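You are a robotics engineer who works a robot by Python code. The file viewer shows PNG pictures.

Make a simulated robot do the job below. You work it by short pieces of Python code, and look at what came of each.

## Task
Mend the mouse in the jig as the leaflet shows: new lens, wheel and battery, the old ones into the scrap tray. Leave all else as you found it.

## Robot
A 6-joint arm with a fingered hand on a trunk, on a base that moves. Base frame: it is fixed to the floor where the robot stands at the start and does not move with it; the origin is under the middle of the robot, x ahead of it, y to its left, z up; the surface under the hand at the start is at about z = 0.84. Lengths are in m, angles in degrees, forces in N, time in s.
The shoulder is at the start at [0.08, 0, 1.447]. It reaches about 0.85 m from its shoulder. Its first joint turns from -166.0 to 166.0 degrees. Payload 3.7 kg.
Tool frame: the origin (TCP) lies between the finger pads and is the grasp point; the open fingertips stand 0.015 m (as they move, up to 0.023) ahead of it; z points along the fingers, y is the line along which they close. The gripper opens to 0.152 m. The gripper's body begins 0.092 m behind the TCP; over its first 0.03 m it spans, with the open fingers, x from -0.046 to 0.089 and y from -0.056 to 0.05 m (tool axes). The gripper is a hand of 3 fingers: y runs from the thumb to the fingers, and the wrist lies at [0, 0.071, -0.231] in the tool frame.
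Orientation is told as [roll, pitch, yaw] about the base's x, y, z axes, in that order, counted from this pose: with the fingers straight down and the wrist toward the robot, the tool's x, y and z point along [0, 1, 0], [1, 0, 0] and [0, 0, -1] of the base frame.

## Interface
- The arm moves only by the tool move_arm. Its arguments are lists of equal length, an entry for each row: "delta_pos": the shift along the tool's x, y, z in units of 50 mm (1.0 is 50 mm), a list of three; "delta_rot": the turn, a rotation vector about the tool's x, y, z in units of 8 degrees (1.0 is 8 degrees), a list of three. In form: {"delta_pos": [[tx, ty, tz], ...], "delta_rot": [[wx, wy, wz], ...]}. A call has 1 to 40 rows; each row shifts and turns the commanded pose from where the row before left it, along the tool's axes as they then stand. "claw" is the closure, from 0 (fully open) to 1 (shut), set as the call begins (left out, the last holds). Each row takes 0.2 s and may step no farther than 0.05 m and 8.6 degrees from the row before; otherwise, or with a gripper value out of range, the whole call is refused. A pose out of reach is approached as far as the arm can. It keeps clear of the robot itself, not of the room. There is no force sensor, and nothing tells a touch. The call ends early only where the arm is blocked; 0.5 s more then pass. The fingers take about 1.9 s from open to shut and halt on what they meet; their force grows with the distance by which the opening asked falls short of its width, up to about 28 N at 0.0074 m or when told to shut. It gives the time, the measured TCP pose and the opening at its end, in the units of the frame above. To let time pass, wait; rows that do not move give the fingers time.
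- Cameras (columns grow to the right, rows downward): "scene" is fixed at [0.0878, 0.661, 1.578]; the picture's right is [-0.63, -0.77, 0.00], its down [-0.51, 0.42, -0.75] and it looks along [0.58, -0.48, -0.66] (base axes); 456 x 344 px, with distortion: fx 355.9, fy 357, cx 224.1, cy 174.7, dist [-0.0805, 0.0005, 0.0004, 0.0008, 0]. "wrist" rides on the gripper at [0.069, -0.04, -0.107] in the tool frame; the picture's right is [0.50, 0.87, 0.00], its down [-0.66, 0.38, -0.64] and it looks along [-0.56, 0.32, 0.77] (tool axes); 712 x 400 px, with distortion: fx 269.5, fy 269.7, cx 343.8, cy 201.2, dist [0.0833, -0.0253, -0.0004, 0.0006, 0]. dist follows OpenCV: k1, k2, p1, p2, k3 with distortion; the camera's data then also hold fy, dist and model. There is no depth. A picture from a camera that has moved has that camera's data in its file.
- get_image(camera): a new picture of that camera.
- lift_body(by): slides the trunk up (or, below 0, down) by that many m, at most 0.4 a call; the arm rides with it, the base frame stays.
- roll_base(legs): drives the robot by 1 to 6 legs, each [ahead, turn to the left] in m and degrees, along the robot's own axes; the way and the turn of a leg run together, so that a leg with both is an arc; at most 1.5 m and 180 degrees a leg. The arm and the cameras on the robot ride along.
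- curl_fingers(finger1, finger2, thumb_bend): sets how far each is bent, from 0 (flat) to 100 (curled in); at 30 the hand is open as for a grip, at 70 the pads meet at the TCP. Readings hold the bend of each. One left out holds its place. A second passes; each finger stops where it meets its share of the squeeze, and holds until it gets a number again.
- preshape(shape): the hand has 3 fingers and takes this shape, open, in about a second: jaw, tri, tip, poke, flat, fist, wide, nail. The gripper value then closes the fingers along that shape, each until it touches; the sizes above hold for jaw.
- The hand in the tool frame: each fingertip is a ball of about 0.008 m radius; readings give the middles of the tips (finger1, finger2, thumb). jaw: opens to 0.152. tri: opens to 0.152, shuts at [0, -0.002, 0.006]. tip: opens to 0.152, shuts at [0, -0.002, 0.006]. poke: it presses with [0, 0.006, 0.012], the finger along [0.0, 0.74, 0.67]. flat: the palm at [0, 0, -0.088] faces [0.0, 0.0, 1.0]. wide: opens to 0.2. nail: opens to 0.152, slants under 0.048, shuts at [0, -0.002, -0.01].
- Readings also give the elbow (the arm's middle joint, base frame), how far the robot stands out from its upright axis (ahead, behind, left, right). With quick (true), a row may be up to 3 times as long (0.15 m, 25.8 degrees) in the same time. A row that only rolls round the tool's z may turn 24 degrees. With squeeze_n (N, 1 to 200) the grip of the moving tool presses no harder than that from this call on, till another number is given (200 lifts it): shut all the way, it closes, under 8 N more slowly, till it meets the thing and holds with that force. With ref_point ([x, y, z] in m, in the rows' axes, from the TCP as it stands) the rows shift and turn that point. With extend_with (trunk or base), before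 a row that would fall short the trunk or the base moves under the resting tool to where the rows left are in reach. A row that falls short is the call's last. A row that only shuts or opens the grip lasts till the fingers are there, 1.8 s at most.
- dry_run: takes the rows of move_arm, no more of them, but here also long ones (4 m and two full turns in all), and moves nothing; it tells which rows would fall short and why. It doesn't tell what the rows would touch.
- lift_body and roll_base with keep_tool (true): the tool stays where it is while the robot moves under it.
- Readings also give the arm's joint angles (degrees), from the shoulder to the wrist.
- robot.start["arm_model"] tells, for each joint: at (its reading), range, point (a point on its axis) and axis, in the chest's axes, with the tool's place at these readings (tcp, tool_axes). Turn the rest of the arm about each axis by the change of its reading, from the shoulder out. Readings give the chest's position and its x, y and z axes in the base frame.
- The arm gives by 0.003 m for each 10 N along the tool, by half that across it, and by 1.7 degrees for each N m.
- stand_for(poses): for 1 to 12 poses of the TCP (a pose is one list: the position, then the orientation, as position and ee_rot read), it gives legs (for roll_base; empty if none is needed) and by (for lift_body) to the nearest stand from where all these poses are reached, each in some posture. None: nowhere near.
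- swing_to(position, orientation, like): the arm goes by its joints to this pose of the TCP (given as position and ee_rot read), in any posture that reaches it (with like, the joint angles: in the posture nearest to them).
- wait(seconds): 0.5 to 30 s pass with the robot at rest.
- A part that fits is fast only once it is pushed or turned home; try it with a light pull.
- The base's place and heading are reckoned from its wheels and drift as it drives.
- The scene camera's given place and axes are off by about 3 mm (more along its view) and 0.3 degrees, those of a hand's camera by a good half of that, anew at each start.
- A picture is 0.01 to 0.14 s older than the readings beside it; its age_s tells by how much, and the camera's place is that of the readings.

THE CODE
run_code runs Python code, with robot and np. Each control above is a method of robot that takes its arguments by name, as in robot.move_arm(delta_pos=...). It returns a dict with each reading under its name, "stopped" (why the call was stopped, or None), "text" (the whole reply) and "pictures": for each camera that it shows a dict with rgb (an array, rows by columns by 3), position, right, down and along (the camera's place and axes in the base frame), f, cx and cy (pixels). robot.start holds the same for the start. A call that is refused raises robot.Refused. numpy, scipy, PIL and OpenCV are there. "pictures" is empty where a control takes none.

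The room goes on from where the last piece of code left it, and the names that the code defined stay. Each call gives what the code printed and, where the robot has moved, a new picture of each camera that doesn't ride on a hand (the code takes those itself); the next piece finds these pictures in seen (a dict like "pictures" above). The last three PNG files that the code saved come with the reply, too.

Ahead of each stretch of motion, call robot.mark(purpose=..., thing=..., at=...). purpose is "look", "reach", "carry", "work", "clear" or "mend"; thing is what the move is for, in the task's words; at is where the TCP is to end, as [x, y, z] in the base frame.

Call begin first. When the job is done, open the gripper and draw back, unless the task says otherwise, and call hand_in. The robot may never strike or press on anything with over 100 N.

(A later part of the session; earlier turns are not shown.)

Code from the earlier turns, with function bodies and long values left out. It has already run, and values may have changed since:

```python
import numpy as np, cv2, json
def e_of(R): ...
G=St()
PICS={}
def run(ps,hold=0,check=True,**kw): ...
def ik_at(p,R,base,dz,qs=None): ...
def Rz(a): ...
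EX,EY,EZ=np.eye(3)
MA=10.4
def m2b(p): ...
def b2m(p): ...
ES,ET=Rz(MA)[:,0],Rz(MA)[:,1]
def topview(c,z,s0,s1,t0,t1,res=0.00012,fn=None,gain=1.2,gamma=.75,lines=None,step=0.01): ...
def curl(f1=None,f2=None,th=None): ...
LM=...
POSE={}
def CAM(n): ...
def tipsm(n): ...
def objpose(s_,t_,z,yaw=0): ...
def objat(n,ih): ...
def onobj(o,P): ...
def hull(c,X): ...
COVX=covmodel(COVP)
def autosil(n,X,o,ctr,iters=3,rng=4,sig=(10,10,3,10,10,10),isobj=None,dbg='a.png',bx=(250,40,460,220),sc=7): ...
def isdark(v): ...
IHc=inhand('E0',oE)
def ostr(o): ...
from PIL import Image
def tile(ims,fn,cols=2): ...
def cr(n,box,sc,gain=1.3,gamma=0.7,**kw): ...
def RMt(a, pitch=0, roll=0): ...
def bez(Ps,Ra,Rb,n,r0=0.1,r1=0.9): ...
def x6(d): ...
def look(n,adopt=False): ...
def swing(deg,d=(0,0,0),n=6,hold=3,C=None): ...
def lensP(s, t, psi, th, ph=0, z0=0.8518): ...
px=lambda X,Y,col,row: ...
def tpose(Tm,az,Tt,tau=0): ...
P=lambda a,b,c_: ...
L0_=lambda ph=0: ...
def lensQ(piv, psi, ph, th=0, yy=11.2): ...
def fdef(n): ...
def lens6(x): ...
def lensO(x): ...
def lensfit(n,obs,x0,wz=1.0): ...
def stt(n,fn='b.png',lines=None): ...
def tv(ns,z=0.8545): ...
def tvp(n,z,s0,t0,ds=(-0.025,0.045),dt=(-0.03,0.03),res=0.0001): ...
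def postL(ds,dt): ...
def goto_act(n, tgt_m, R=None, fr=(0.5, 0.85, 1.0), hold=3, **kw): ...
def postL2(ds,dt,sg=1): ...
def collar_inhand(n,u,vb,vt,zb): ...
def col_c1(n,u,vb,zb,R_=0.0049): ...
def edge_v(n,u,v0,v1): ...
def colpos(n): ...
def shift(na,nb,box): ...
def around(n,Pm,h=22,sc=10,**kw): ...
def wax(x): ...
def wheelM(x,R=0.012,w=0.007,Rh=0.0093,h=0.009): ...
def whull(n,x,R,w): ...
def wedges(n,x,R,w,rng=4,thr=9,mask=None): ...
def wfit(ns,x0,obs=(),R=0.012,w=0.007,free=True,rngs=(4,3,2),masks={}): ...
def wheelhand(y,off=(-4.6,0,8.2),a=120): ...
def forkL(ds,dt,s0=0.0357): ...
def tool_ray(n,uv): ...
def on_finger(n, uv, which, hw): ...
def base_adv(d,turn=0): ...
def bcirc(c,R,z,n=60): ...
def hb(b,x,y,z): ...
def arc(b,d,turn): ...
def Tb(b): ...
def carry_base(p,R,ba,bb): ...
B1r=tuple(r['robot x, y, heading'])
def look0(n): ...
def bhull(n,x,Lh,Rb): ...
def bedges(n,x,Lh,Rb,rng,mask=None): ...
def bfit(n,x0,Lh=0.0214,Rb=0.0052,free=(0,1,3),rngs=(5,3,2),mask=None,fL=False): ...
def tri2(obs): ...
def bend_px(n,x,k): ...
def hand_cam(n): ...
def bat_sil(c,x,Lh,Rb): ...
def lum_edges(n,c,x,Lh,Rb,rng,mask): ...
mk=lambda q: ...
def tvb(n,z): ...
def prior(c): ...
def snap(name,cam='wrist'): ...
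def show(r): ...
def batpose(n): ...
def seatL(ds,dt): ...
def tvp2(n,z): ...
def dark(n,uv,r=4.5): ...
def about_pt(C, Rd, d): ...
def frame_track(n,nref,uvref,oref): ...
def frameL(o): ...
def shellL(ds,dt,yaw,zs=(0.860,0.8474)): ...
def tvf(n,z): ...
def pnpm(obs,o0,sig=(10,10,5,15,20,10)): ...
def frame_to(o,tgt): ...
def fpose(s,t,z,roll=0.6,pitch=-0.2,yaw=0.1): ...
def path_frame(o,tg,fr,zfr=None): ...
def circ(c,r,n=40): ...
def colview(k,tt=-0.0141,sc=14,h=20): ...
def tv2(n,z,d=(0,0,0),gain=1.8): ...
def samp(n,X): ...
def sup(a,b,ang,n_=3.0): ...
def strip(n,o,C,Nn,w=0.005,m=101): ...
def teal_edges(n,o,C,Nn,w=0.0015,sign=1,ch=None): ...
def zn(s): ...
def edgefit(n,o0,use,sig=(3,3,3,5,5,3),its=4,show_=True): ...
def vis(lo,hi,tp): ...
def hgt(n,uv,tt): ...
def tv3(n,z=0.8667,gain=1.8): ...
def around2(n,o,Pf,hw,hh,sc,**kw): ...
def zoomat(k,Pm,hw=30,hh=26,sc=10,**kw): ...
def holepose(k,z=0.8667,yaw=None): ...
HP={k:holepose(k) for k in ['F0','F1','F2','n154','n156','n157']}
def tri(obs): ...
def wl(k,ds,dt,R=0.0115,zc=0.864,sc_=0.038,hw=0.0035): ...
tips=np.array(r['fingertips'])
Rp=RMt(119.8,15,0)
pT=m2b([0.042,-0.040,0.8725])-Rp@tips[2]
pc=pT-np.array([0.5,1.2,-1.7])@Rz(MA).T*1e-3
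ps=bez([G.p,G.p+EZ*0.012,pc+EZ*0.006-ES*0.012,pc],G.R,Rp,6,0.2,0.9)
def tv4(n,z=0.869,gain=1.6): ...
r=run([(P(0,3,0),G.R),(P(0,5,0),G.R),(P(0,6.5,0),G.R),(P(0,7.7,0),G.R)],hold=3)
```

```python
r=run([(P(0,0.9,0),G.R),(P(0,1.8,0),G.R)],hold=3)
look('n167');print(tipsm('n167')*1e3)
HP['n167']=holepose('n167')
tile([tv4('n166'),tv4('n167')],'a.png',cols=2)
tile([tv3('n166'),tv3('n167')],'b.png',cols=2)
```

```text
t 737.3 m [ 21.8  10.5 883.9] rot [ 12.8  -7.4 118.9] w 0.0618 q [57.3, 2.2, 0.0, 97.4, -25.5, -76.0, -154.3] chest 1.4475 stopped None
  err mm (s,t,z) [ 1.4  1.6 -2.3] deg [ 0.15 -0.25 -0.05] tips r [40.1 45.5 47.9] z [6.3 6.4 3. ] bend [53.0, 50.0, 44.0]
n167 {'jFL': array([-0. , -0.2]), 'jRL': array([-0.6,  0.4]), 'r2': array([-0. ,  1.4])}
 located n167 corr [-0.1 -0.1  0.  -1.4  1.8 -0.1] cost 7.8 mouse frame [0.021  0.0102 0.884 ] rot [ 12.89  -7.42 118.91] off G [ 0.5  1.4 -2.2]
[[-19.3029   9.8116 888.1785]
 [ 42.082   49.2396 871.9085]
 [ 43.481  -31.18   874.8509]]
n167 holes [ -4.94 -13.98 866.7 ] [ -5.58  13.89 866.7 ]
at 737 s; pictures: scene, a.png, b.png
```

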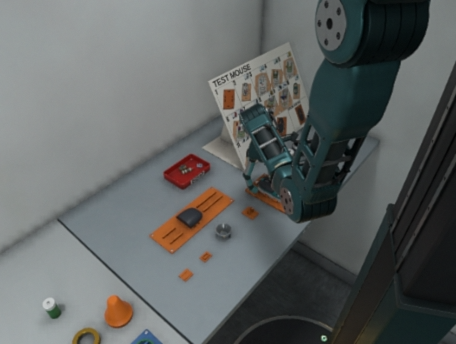

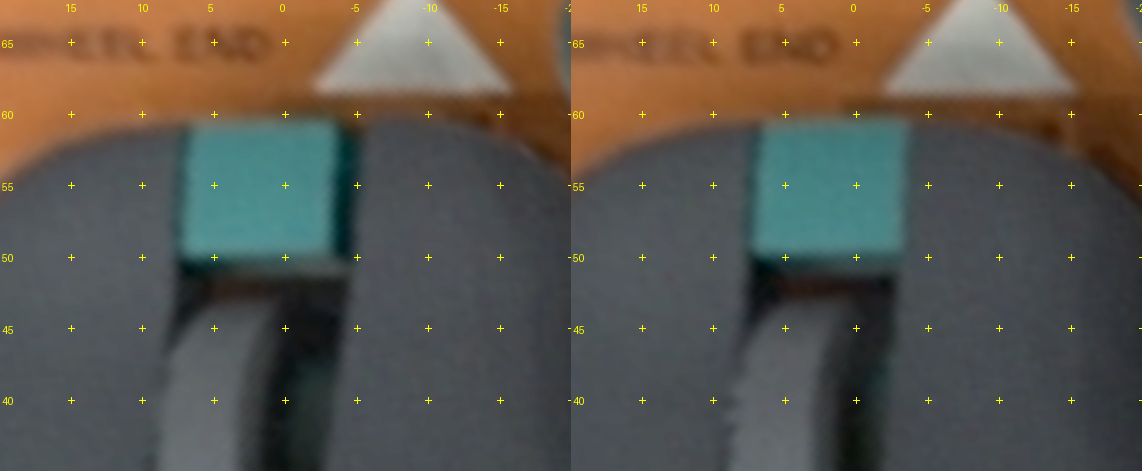

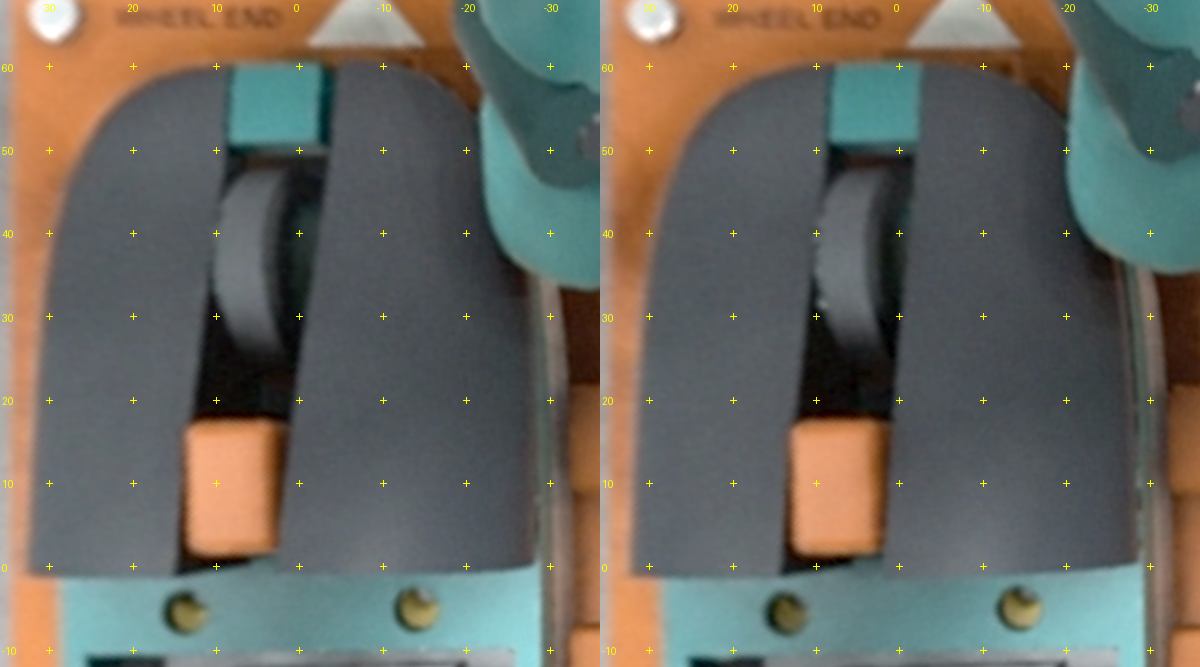

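```python
T1=tipsm('n167')[0]*1e3
d=np.array([11,-13.6,894.5])-T1+[0,0.6,0]
print(d)
robot.mark(purpose='mend',thing='right button',at=[float(x) for x in P(*d)])
ps=[(P(0,-4,2),G.R),(P(1,-7,10),G.R),(P(10,-13,14),G.R),(P(22,-19,13),G.R),(P(d[0]-1,d[1]+0.5,d[2]+3),G.R),(P(*d),G.R)]
r=run(ps,hold=3)
look('n168');print(tipsm('n168')*1e3)
HP['n168']=holepose('n168')
Image.fromarray(cr('n168',(280,50,560,270),5,gain=1.6)).save('a.png')
tile([tv4('n168'),tv3('n168')],'b.png',cols=2)
```

```text
[ 30.3029 -22.8116   6.3215]
t 739.2 m [ 52.1 -13.2 892.7] rot [ 12.8  -7.4 118.9] w 0.0603 q [58.1, 8.7, 0.0, 90.9, -25.2, -75.7, -154.9] chest 1.4475 stopped None
  err mm (s,t,z) [1.5 0.6 0.2] deg [ 0.15 -0.25 -0.05] tips r [40.1 45.5 45.9] z [6.3 6.4 6.4] bend [53.0, 50.0, 50.0]
n168 {'jRL': array([-0. , -0.6]), 'r1': array([-0.6, -0.2]), 'r2': array([1.3, 0.5])}
 located n168 corr [ 0.   0.1 -0.  -0.4  0.9 -1.8] cost 11.5 mouse frame [ 0.0512 -0.0138  0.8915] rot [ 12.8   -7.44 118.84] off G [ 0.5  0.2 -1. ]
[[ 10.8705 -14.1292 895.6174]
 [ 72.3328  25.2261 879.4636]
 [ 71.201  -53.795  879.4565]]
n168 holes [ -4.99 -12.92 866.7 ] [ -4.69  15.81 866.7 ]
at 739 s; pictures: scene, a.png, b.png
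```

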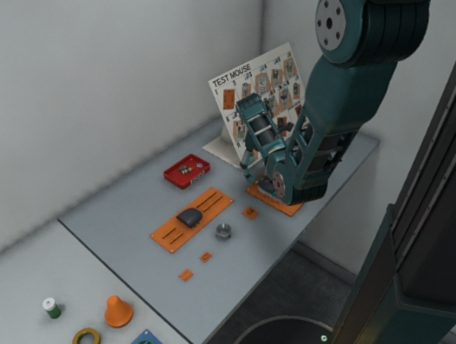

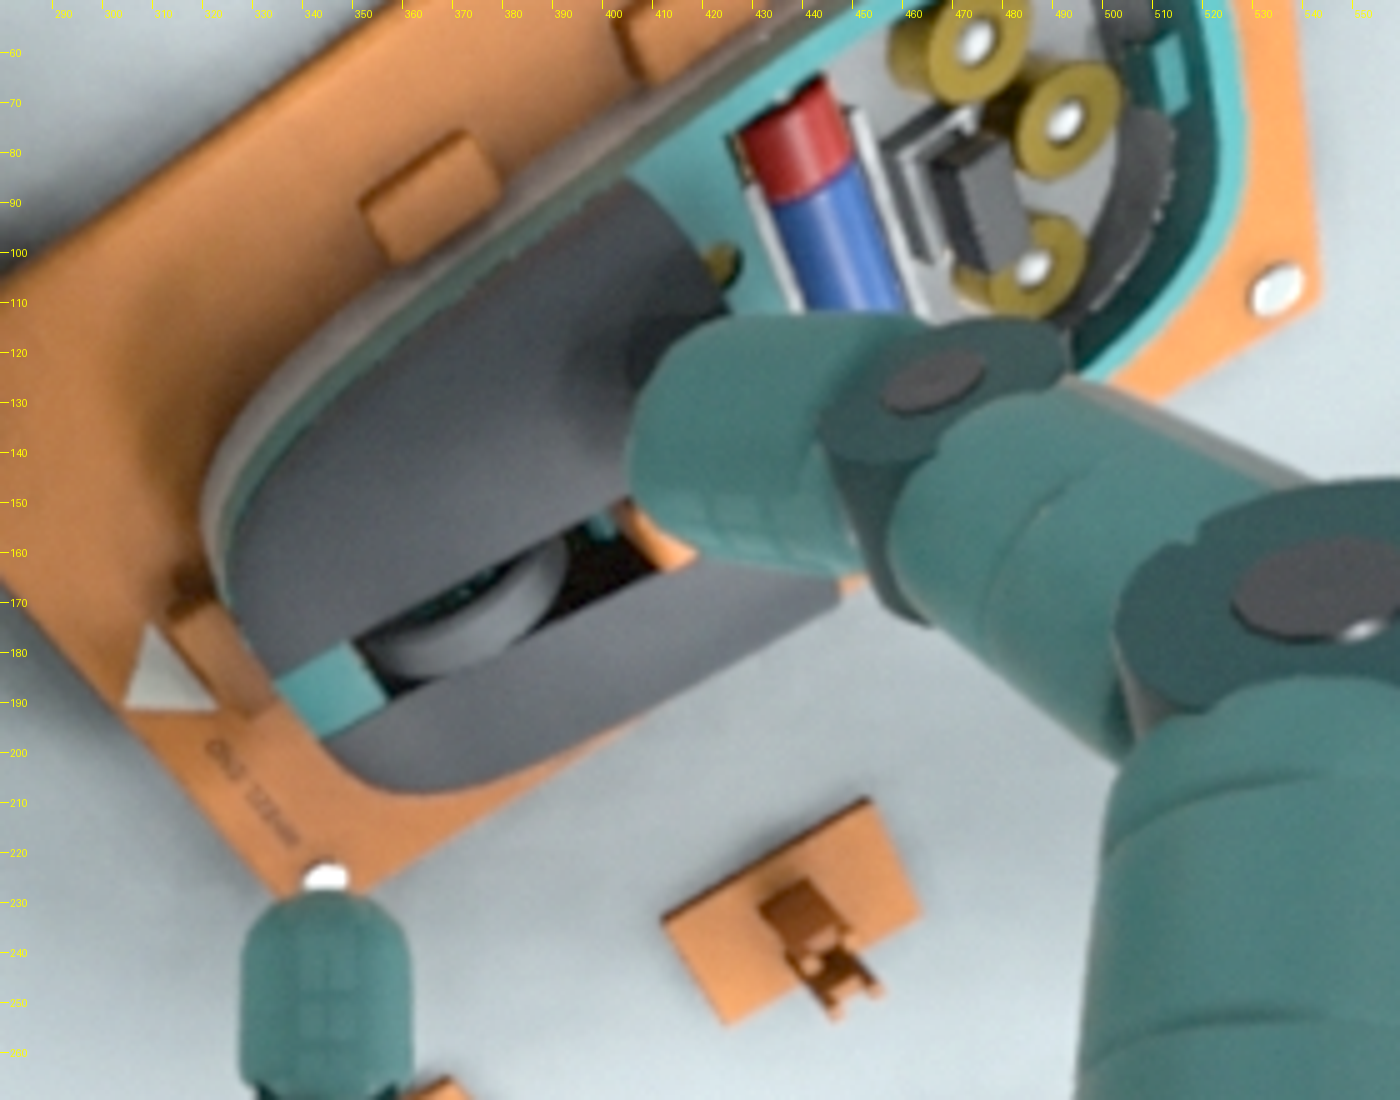

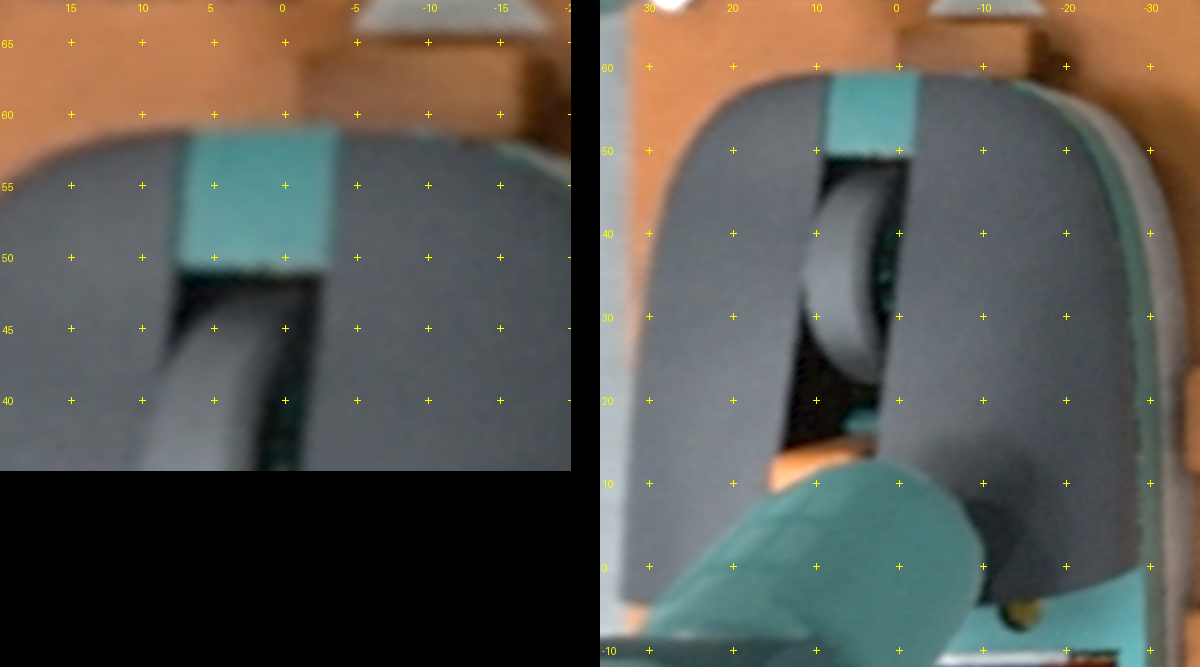

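```python
robot.mark(purpose='work',thing='right button',at=[float(x) for x in P(0,0.6,-9.5)])
r=run([(P(0,0.5,-2.5),G.R),(P(0,0.6,-4.5),G.R),(P(0,0.6,-6.2),G.R),(P(0,0.6,-8),G.R),(P(0,0.6,-9.5),G.R)],hold=3)
look('n169');print(tipsm('n169')*1e3)
tile([tv4('n168'),tv4('n169')],'a.png',cols=2)
tile([tv3('n168'),tv3('n169')],'b.png',cols=2)
```

```text
t 740.9 m [ 52.3 -12.7 886.7] rot [ 13.2  -7.5 118.8] w 0.0609 q [57.8, 9.1, 0.0, 89.0, -25.7, -74.7, -154.2] chest 1.4473 stopped None
  err mm (s,t,z) [1.7 0.6 3.7] deg [ 0.04  0.15 -0.1 ] tips r [41.2 45.5 45.9] z [7.5 6.4 6.4] bend [53.0, 50.0, 50.0]
n169 {'jRL': array([1., 0.]), 'r1': array([-0.2,  0.3]), 'r2': array([1.8, 1.2])}
 located n169 corr [ 0.2 -0.2 -0.5 -0.7  0.5 -1.4] cost 13.9 mouse frame [ 0.0519 -0.0136  0.886 ] rot [ 13.21  -7.53 118.78] off G [ 1.3 -0.2  2.9]
[[ 10.1892 -13.4531 889.4886]
 [ 72.916   25.3397 873.6857]
 [ 71.7795 -53.6812 873.8491]]
at 741 s; pictures: scene, a.png, b.png
```

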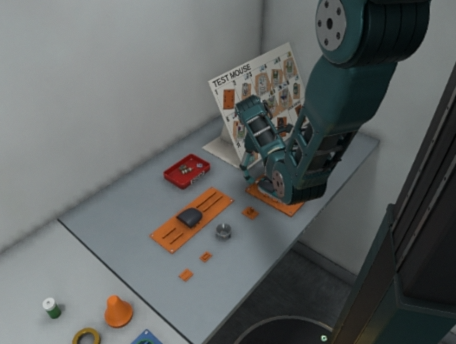

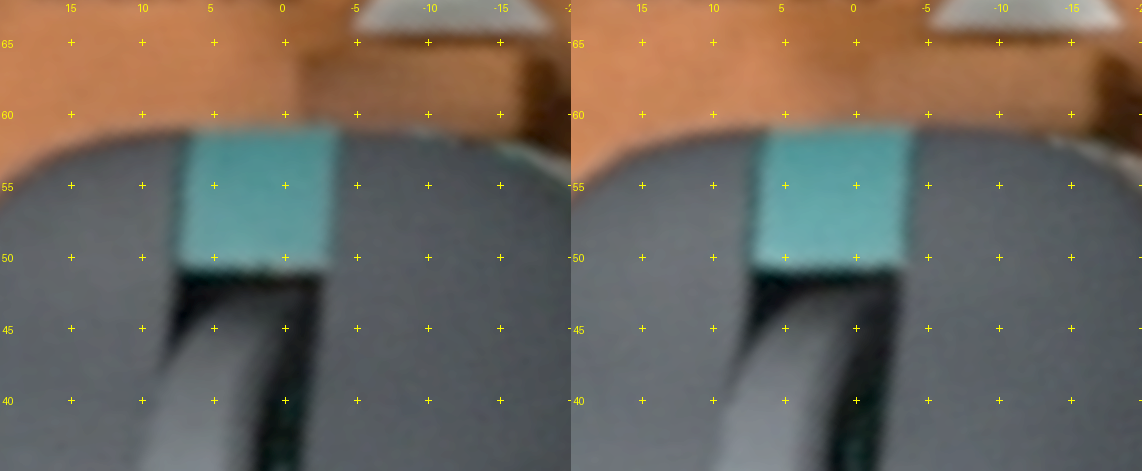

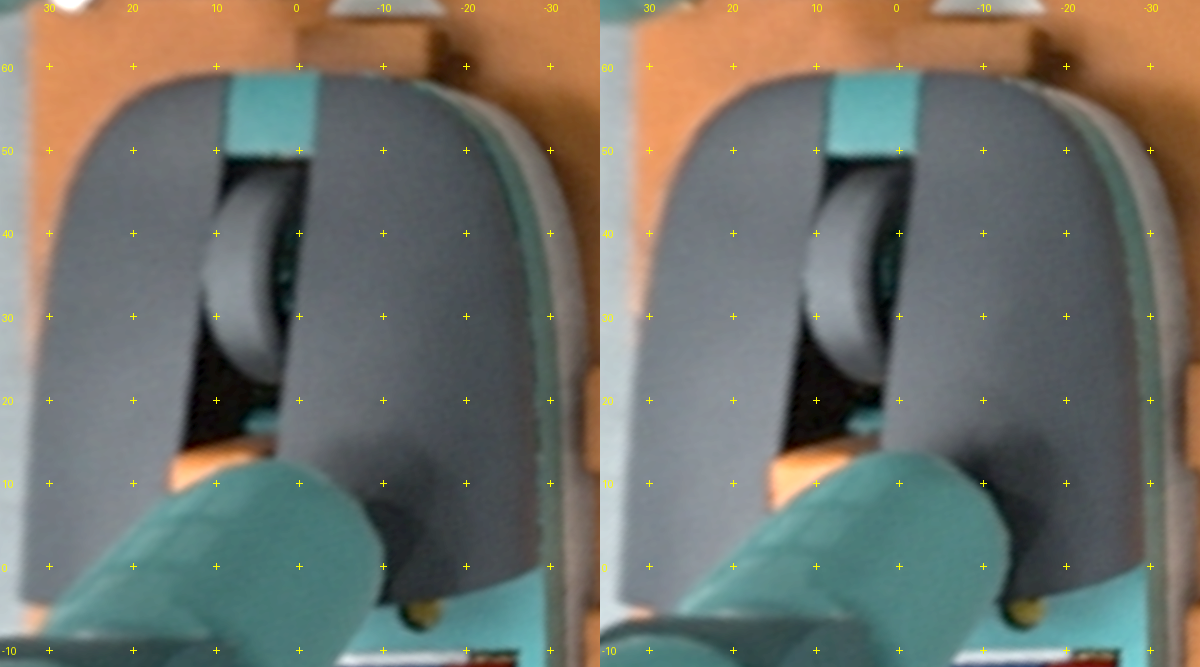

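```python
for k in ['D3','D5','D6','D7','E0','E1','E2','E3','E4','E5']:
    T=PICS[k]['tips']*1e3
    print(k,(b2m(POSE[k][0])*1e3).round(1),(e_of(POSE[k][1])-[0,0,MA]).round(1),'r',np.hypot(T[:,0],T[:,1]).round(1),'z',T[:,2].round(1),(tipsm(k)*1e3).round(1).tolist())
print(IHc)
for k in ['D6','D7','E0','E1','E2','E3']: print(k,ostr(objat(k,IHc)))
tile([PICS[k]['rgb'] for k in ['D3','D6','D7','E0','E2','E3','E4','E5']],'a.png')
```

```text
D3 [ -7.1  -2.  890.7] [-10.3  -5.5  60.2] r [36.6 23.7 32. ] z [5.6 5.9 5.9] [[-24.7, 29.1, 881.1], [17.3, -2.0, 889.7], [-22.1, -29.4, 881.7]]
D5 [ -8.8  -1.9 885. ] [-20.7 -11.3  62. ] r [41.7 24.9 36.1] z [8.5 5.  5.7] [[-24.4, 34.2, 868.7], [16.0, -1.4, 890.3], [-23.2, -33.2, 872.7]]
D6 [ -7.1  -3.3 887. ] [-15.2  -8.   60.8] r [43.2 24.6 33.7] z [8.8 5.6 5.4] [[-24.7, 34.2, 872.0], [18.1, -3.8, 889.0], [-21.8, -32.5, 877.2]]
D7 [ -7.2  -1.5 901. ] [-14.3  -7.9  60.7] r [40.4 24.  36.9] z [7.  6.6 5.3] [[-24.8, 33.3, 888.4], [17.7, -2.0, 901.4], [-23.5, -33.4, 890.9]]
E0 [125.3 258.  878.9] [-20.6 -11.5 152.2] r [47.2 24.  29.1] z [8.9 6.6 5.2] [[84.9, 239.2, 861.0], [125.7, 282.6, 882.4], [150.4, 246.4, 868.2]]
E1 [133.5 255.7 873.5] [-16.8 -16.2 145.8] r [47.2 24.  29.1] z [8.9 6.6 5.2] [[89.8, 240.7, 860.3], [136.6, 280.2, 876.5], [156.1, 241.8, 860.5]]
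E2 [134. 255. 868.] [-16.2 -16.4 145.8] r [47.2 24.  29.1] z [8.9 6.6 5.2] [[90.2, 239.8, 855.2], [137.1, 279.5, 870.9], [156.5, 241.0, 854.9]]
E3 [134.3 255.1 867.5] [-16.2 -16.3 145.8] r [48.1 24.  29.1] z [8.9 6.6 5.2] [[89.1, 241.0, 855.3], [137.3, 279.6, 870.3], [156.8, 241.1, 854.4]]
E4 [136.7 252.9 869.1] [-16.6 -16.  145.7] r [58.1 24.  43.1] z [8.5 6.6 7. ] [[83.1, 233.6, 855.1], [139.8, 277.4, 872.0], [170.6, 232.3, 850.8]]
E5 [134.5 255.  886.7] [-16.5 -16.7 145.8] r [59.2 24.  40.6] z [7.4 6.6 7.1] [[79.4, 235.7, 874.6], [137.6, 279.5, 889.7], [166.0, 235.7, 868.5]]
(array([0.0038, 0.0088, 0.021 ]), array([[-0.7488,  0.6032, -0.2746],
       [ 0.5372,  0.795 ,  0.2817],
       [ 0.3882,  0.0635, -0.9194]]))
D6 (array([0.0003, 0.006 , 0.8672]), array([-6.16,  5.8 ,  4.83]))
D7 (array([-0.0001,  0.008 ,  0.8812]), array([-5.73,  6.68,  4.94]))
E0 (array([0.1158, 0.2674, 0.8601]), array([-6.19, -0.58, 95.31]))
E1 (array([0.123 , 0.2659, 0.8556]), array([-0.2 , -0.02, 89.81]))
E2 (array([0.1233, 0.265 , 0.8502]), array([ 0.21,  0.32, 89.91]))
E3 (array([0.1236, 0.2651, 0.8497]), array([ 0.2 ,  0.32, 89.91]))
at 741 s; pictures: a.png
```

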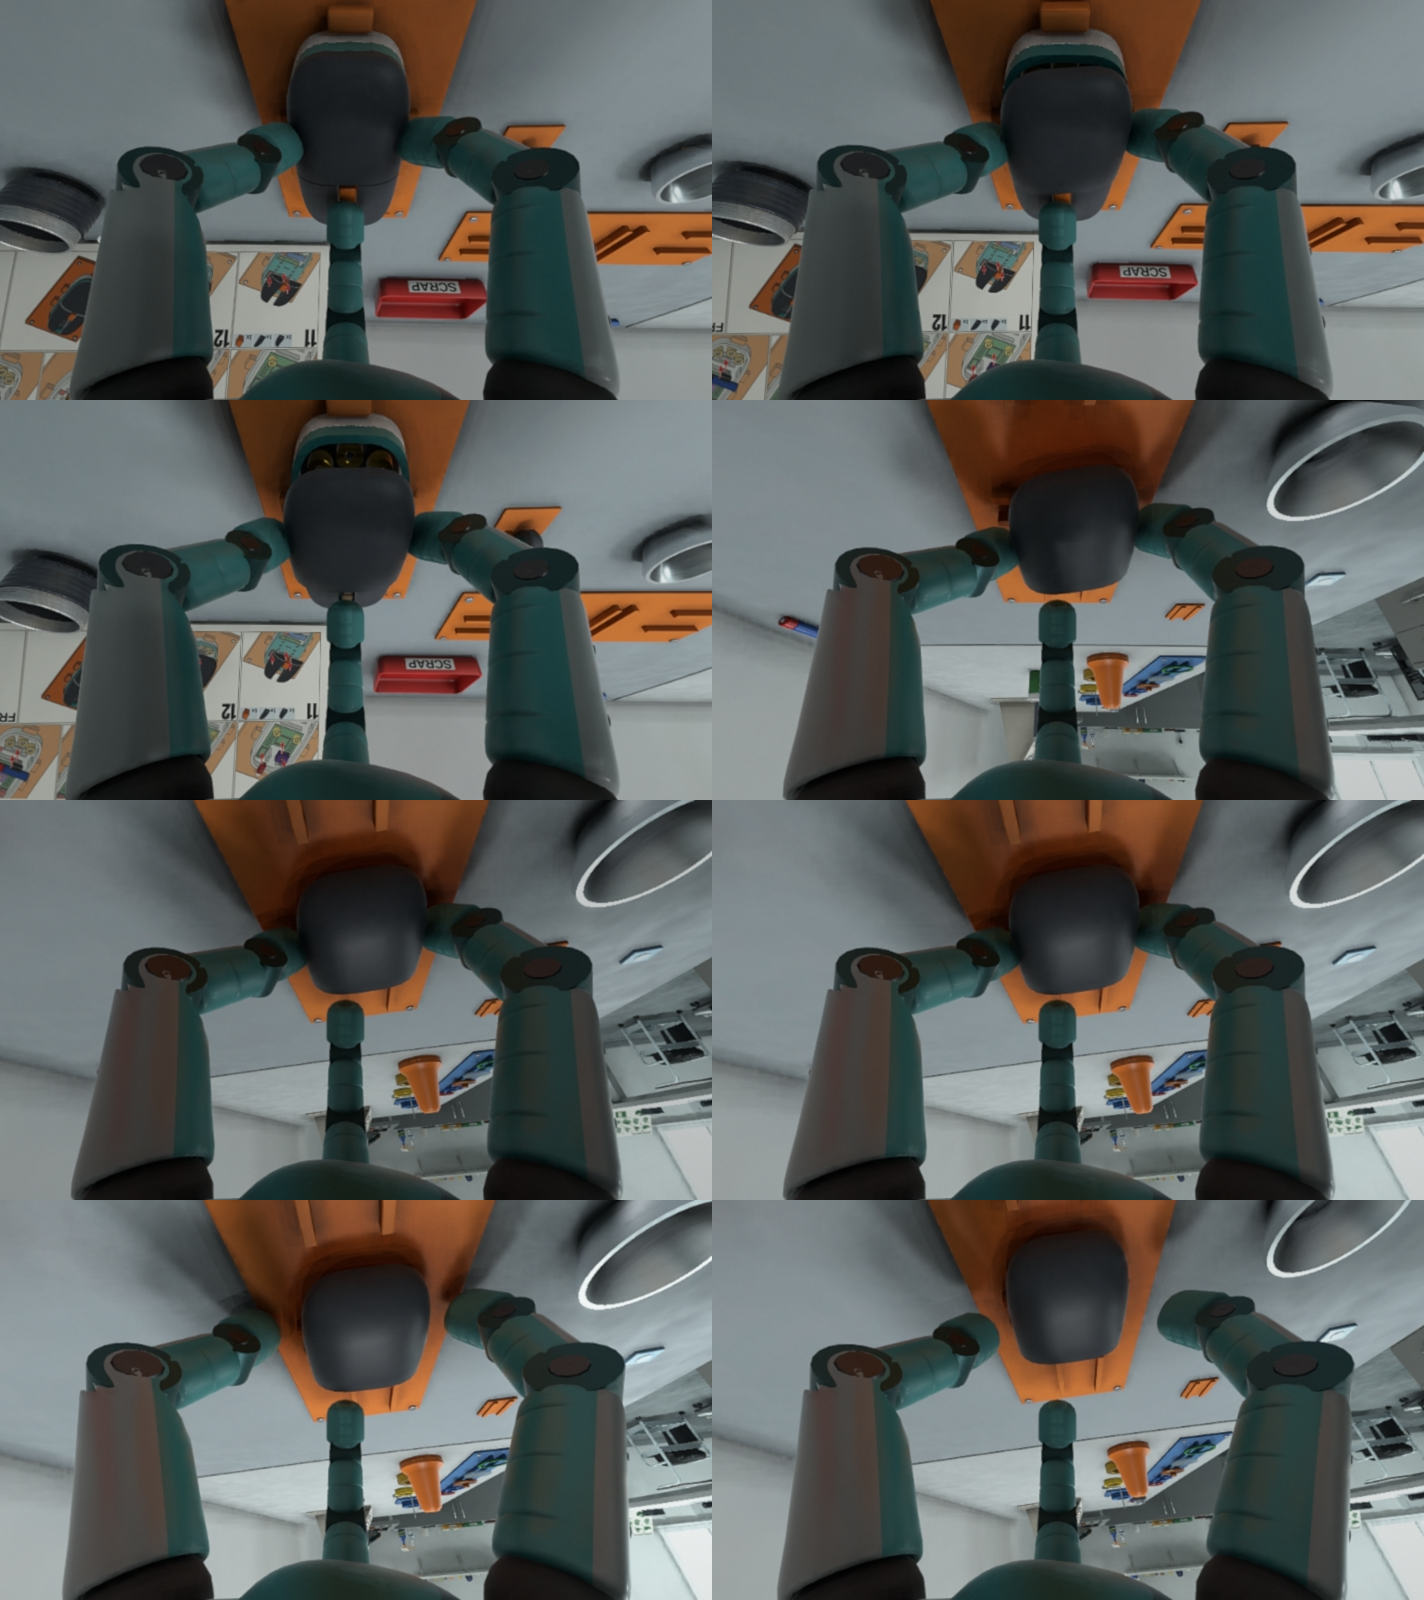

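```python
print({k:(b2m(v)*1e3).round(1).tolist() for k,v in LM.items()})
oc=objpose(0.1238,0.2647,0.8505,90)
def covgrip(o,pitch=-10,sp=-0.025,zp=0.0058,r=0.0405):
    Rrel=Rz(MA).T@RMt(60,pitch,0)           # hand in the cover's axes
    mid=np.array([r*np.sin(np.radians(60))/2,(r*0.5-r)/2,0.0062])   # middle of finger1 and thumb, tool frame
    R=o[1]@Rrel;return onobj(o,[[sp,0,zp]])[0]-R@mid,R
tl=lambda r1,r2,r3:np.array([[r1*.866,r1*.5,6.2],[-r2*.866,r2*.5,6.2],[0,-r3,6.2]])*1e-3
om=objpose(-0.0006,0.0,0.8667,1.0)
for nm,o in (('rest',oc),('mouse',om)):
    p_,R_=covgrip(o);print(nm,(b2m(p_)*1e3).round(1),(e_of(R_)-[0,0,MA]).round(1),(b2m(p_+tl(40.5,70,40.5)@R_.T)*1e3).round(1).tolist(),(b2m(p_+tl(47,70,47)@R_.T)*1e3).round(1).tolist())
    for dz in (0,0.04):print('  ',ik_at(p_+EZ*dz,R_,B1r,0))
tile([around(k,[0.124,0.24,0.858],40,8,gain=1.8,lines=[(hull(CAM(k),onobj(oc,COVX)),'red')]) for k in ['n128','n130','n112','n119']],'a.png')
```

```text
{'jFR': [73.7, -41.8, 849.8], 'jFL': [73.7, 41.8, 849.8], 'jRL': [-73.7, 41.8, 849.8], 'jRR': [-73.8, -41.8, 849.8], 'r1': [86.0, 106.0, 846.5], 'r2': [166.5, 110.2, 841.0], 'p_RLcorner': [-81.2, 48.6, 847.3], 'p_FRcorner': [80.1, -49.4, 847.6], 'p_dpiFR': [17.3, -4.7, 881.2], 'p_dpiFL': [16.7, 4.5, 882.1], 'p_dpiRR': [3.0, -4.9, 882.1], 'p_dpiRL': [3.1, 4.3, 882.2], 'p_seamR': [0.6, -28.6, 867.0], 'p_wheelaxle': [15.8, 101.9, 857.2], 'p_restc': [80.5, 100.0, 843.1], 'p_restc2': [167.4, 98.6, 844.4], 'p_r2': [162.5, 106.2, 845.9], 'p_r4': [162.8, 342.9, 845.3], 'p_rib2b': [93.9, 245.7, 851.9], 'p_rib2a': [152.8, 228.0, 852.7], 'p_rib3bL': [130.5, 330.2, 851.6], 'p_rib3bR': [134.0, 285.5, 851.7], 'p_rib1aR': [115.6, 111.4, 852.1], 'p_rib1aL': [113.5, 192.7, 851.4], 'p_r3': [87.4, 341.9, 845.7], 'p_wR': [-39.6, -13.2, 857.8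], 'p_wM': [-46.6, 0.4, 858.9], 'p_wL': [-39.6, 14.5, 859.1], 'p_hR': [-4.9, -13.6, 866.4], 'p_hL': [-4.5, 14.4, 866.3], 'p_cR': [-10.4, -25.2, 867.0], 'p_cL': [-10.1, 25.6, 867.3], 'p_ribRR': [-27.2, -14.1, 856.7], 'p_ribRL': [-27.1, 14.8, 857.2], 'p_rcv': [-31.7, -5.4, 864.0], 'p_dpiFRb': [16.8, -4.6, 881.9]}
rest [123.8 258.6 865.9] [ -8.7  -5.  150.4] [[88.7, 239.7, 856.3], [123.8, 328.6, 872.0], [158.9, 239.7, 856.3]] [[83.1, 236.5, 855.7], [123.8, 328.6, 872.0], [164.5, 236.5, 855.7]]
   (array([  21.7054,   -2.3538,    0.    ,   98.6813,  -14.5018,  -63.3226, -139.9983]), np.float64(3.451859221209661e-13))
   (array([  21.7055,   -1.9992,    0.    ,  106.9976,  -13.6275,  -71.7348, -142.2778]), np.float64(5.633238753259435e-13))
mouse [ -6.7  -0.1 882.1] [-8.7 -5.  61.4] [[-26.2, 34.6, 872.5], [63.3, 1.1, 888.2], [-25.0, -35.5, 872.5]] [[-29.5, 40.2, 871.9], [63.3, 1.1, 888.2], [-28.1, -41.2, 871.9]]
   (array([ 65.3324,  -4.8227,   0.    , 104.7939, -32.9782, -85.5562, -98.9605]), np.float64(5.208051583265893e-12))
   (array([  65.3327,   -4.0389,    0.    ,  112.7332,  -32.9124,  -92.8801, -103.7027]), np.float64(5.501154059380831e-13))
Traceback (most recent call last):
  File "code561", line 12, in <module>
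    tile([around(k,[0.124,0.24,0.858],40,8,gain=1.8,lines=[(hull(CAM(k),onobj(oc,COVX)),'red')]) for k in ['n128','n130','n112','n119']],'a.png')
          ~~~~~~^^^^^^^^^^^^^^^^^^^^^^^^^^^^^^^^^^^^^^^^^^^^^^^^^^^^^^^^^^^^^^^^^^^^^^^^^^^^^^^^
  File "code430", line 12, in around
    return cr(n,(max(u-h,0),max(v-h,0),min(u+h,712),min(v+h,400)),sc,**kw)
  File "code84", line 10, in cr
    crop(CAM(n) if n in POSE else PICS[n],box,sc,'tmp_.png',gain=gain,gamma=gamma,**kw); a=np.array(Image.open('tmp_.png').convert('RGB')); os.remove('tmp_.png'); return a
    ~~~~^^^^^^^^^^^^^^^^^^^^^^^^^^^^^^^^^^^^^^^^^^^^^^^^^^^^^^^^^^^^^^^^^^^^^^^^^^^^^^^
  File "code17", line 6, in crop
    im=Image.fromarray(a).resize(((x1-x0)*sc,(y1-y0)*sc),Image.BICUBIC);d=ImageDraw.Draw(im)
ValueError: height and width must be > 0
at 741 s; pictures: none, as the robot has not moved
```

```python
robot.mark(purpose='work',thing='left button',at=[float(x) for x in P(0,28,0)])
ps=[(0,0,4),(0,1,9),(0,8,12),(0,20,12),(0,27.3,9.5),(0,28,6.5),(0,28,4),(0,28,2),(0,28,0)]
r=run([(P(*q),G.R) for q in ps],hold=3)
look('n170');print(tipsm('n170')*1e3)
pg,Rg=covgrip(oc)
ph=pg+EZ*0.035
robot.mark(purpose='reach',thing='cover',at=[float(x) for x in ph])
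pa=P(0,0,14)
ps=[(P(0,0,6),G.R),(pa,G.R)]+bez([pa,pa+EZ*0.04,ph+EZ*0.05,ph],G.R,Rg,12,0.05,0.9)
print(min((p+tl(40,45,46)@R.T)[:,2].min() for p,R in ps[3:]))
r=run(ps,hold=3)
look('n171');print(tipsm('n171')*1e3)
Image.fromarray(PICS['n171']['rgb']).save('b.png')
tile([tv3('n169'),tv3('n170')],'c.png',cols=2)
oc1=autosil('n171',COVX,oc,(-0.028,0,0.008),isobj=isdark,sig=(10,10,1,3,3,10),bx=(260,20,440,200))
```

```text
t 743.4 m [ 50.5  16.1 886.5] rot [ 13.4  -7.5 118.7] w 0.0607 q [53.6, 6.7, 0.0, 92.0, -27.3, -77.3, -150.7] chest 1.4473 stopped None
  err mm (s,t,z) [-0.1  1.3  3.5] deg [-0.05  0.32 -0.17] tips r [40.3 45.5 45.9] z [7.  6.4 6.4] bend [53.0, 50.0, 50.0]
n170 {'jRL': array([ 1.5, -0.2]), 'r2': array([2.1, 0. ])}
 located n170 corr [ 0.9 -0.6 -0.  -0.5  0.1 -2. ] cost 5.3 mouse frame [0.0517 0.015  0.8858] rot [ 13.32  -7.45 118.61] off G [1.  0.4 2.8]
[[ 11.0041  15.345  889.6217]
 [ 72.827   53.8899 873.4308]
 [ 71.4783 -25.1271 873.7634]]
0.890822467511416
t 746.9 m [125.  258.7 900.7] rot [ -9.   -4.6 150.3] w 0.0596 q [21.8, -2.1, 0.0, 105.7, -14.0, -70.1, -141.4] chest 1.4474 stopped None
  err mm (s,t,z) [ 1.2  0.2 -0.2] deg [ 0.09 -0.49 -0.07] tips r [39.2 45.5 45.9] z [8.4 6.4 6.4] bend [53.0, 50.0, 50.0]
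n171 {}
 located n171 corr [0. 0. 0. 0. 0. 0.] cost 0.0 mouse frame [0.1246 0.2584 0.9   ] rot [ -9.    -4.6  150.34] off G [ 0.8 -0.1 -1. ]
[[ 90.5003 240.988  888.0436]
 [125.2571 304.2612 901.64  ]
 [164.2027 236.5004 889.9211]]
sil n 58 med 0.128 sd [0.17 0.08 0.24 0.46 0.85 0.2 ] pose [0.1239 0.2632 0.8509] [-0.07  1.95 88.45]
at 747 s; pictures: scene, b.png, c.png, a.png
```

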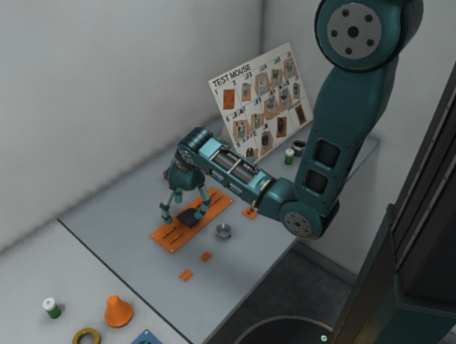

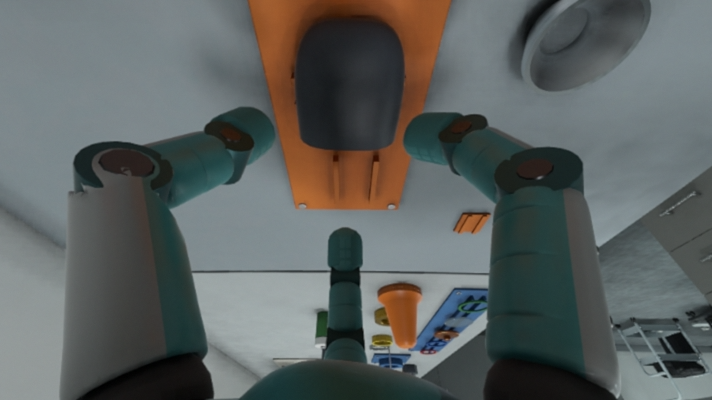

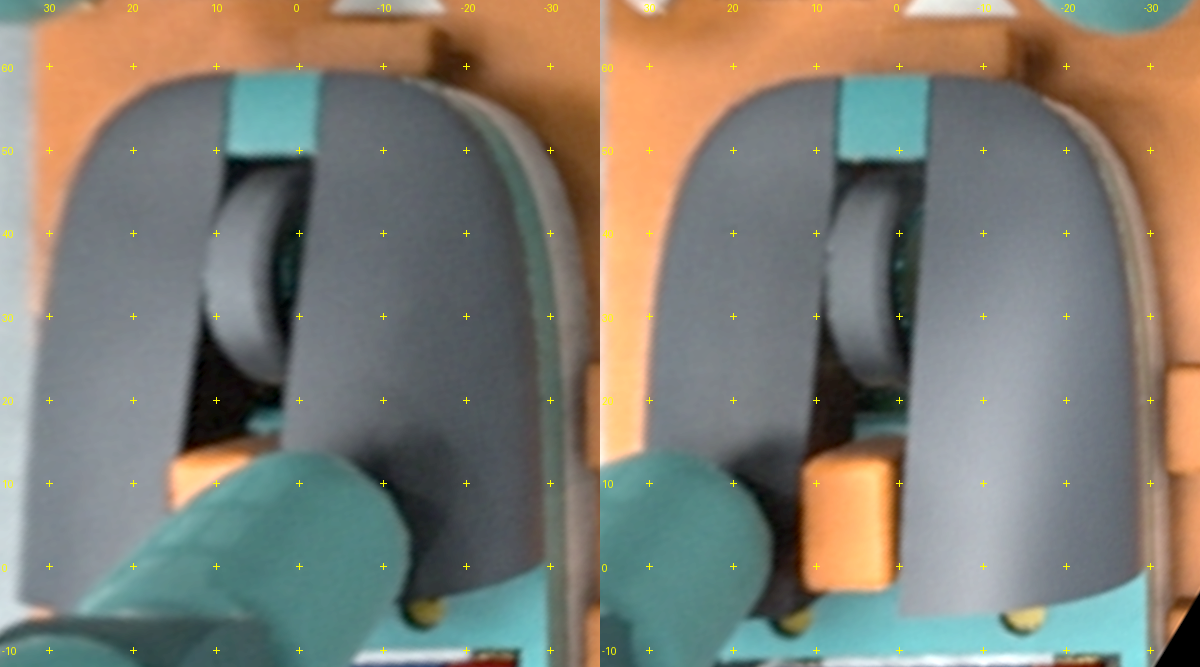

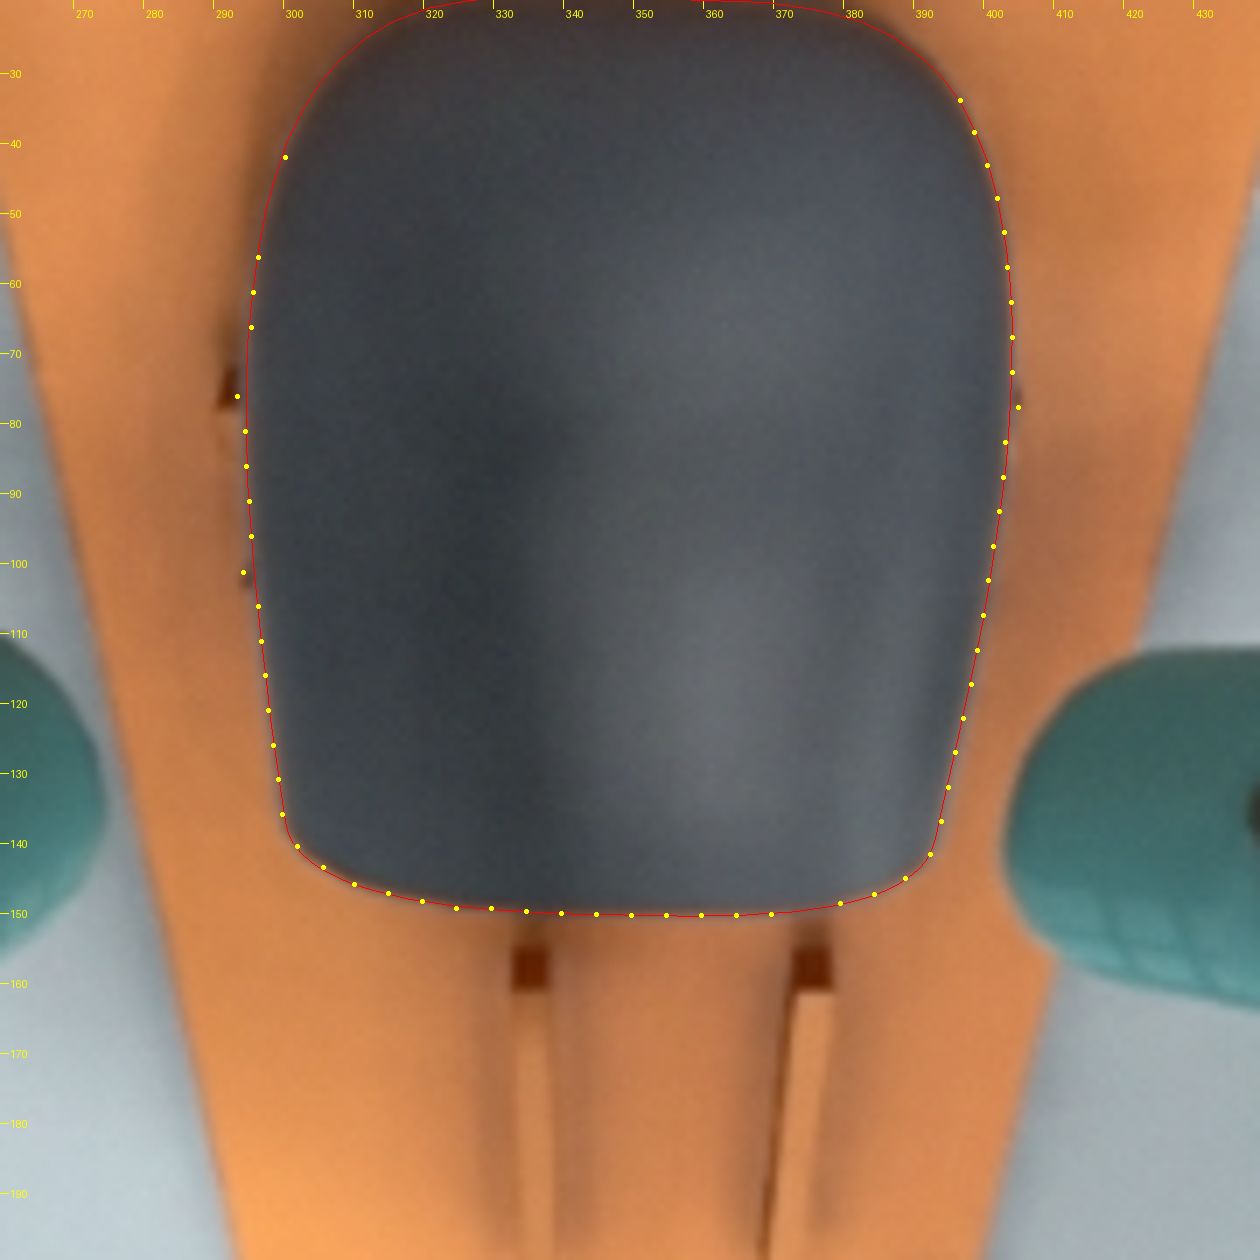

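```python
oc2=objpose(0.1239,0.2635,0.8509,88.5)
r=curl(49.5,37,49.5)
pg,Rg=covgrip(oc2)
off=POSE['n171'][0]-G.p
Rerr=POSE['n171'][1]@G.R.T
pc=pg-off;Rc_=Rerr.T@Rg
robot.mark(purpose='reach',thing='cover',at=[float(x) for x in pg])
r=run(bez([G.p,pc+EZ*0.018,pc+EZ*0.004,pc],G.R,Rc_,5,0,0.6),hold=3,squeeze_n=14)
look('n172');print(tipsm('n172')*1e3)
oc3=autosil('n172',COVX,oc2,(-0.028,0,0.008),isobj=isdark,sig=(10,10,1,3,3,10),bx=(240,50,460,220))
print((m2b(tipsm('n172'))-oc3[0])@oc3[1]*1e3)
```

```text
t 748.1 m [125.  258.6 900.7] rot [ -9.   -4.6 150.2] w 0.0687 q [21.8, -2.1, 0.0, 105.7, -14.0, -70.1, -141.4] chest 1.4474 stopped None
  err mm (s,t,z) [ 1.2  0.1 -0.2] deg [ 0.09 -0.49 -0.17] tips r [48.  70.3 47.8] z [6.6 6.5 6.4] bend [49.0, 37.0, 49.0]
[(49.0, np.float64(0.048), 0.0066), (37.0, np.float64(0.0703), 0.0065), (49.0, np.float64(0.0478), 0.0064)]
t 749.8 m [124.4 258.4 866.8] rot [ -8.6  -4.9 148.8] w 0.0682 q [21.5, -2.3, 0.0, 98.9, -15.8, -64.2, -137.8] chest 1.4474 stopped None
  err mm (s,t,z) [ 1.4  0.9 -0.5] deg [-0.02 -0.52 -0.1 ] tips r [48.  70.3 47.8] z [6.6 6.5 6.4] bend [49.0, 37.0, 49.0]
n172 {}
 located n172 corr [0. 0. 0. 0. 0. 0.] cost 0.0 mouse frame [0.1236 0.2587 0.8663] rot [ -8.58  -4.93 148.8 ] off G [ 0.4  1.2 -0.9]
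[[ 81.5933 237.0485 855.6765]
 [126.0077 328.9716 871.997 ]
 [164.3942 235.185  855.9409]]
sil n 53 med 0.16000000000000003 sd [0.2  0.07 0.21 0.37 0.75 0.19] pose [0.1243 0.2642 0.8502] [-0.    1.81 88.43]
[[-28.5034  41.8998   4.5451]
 [ 64.0385   0.0193  23.8033]
 [-28.1065 -40.9211   4.8178]]
at 750 s; pictures: scene, a.png
```

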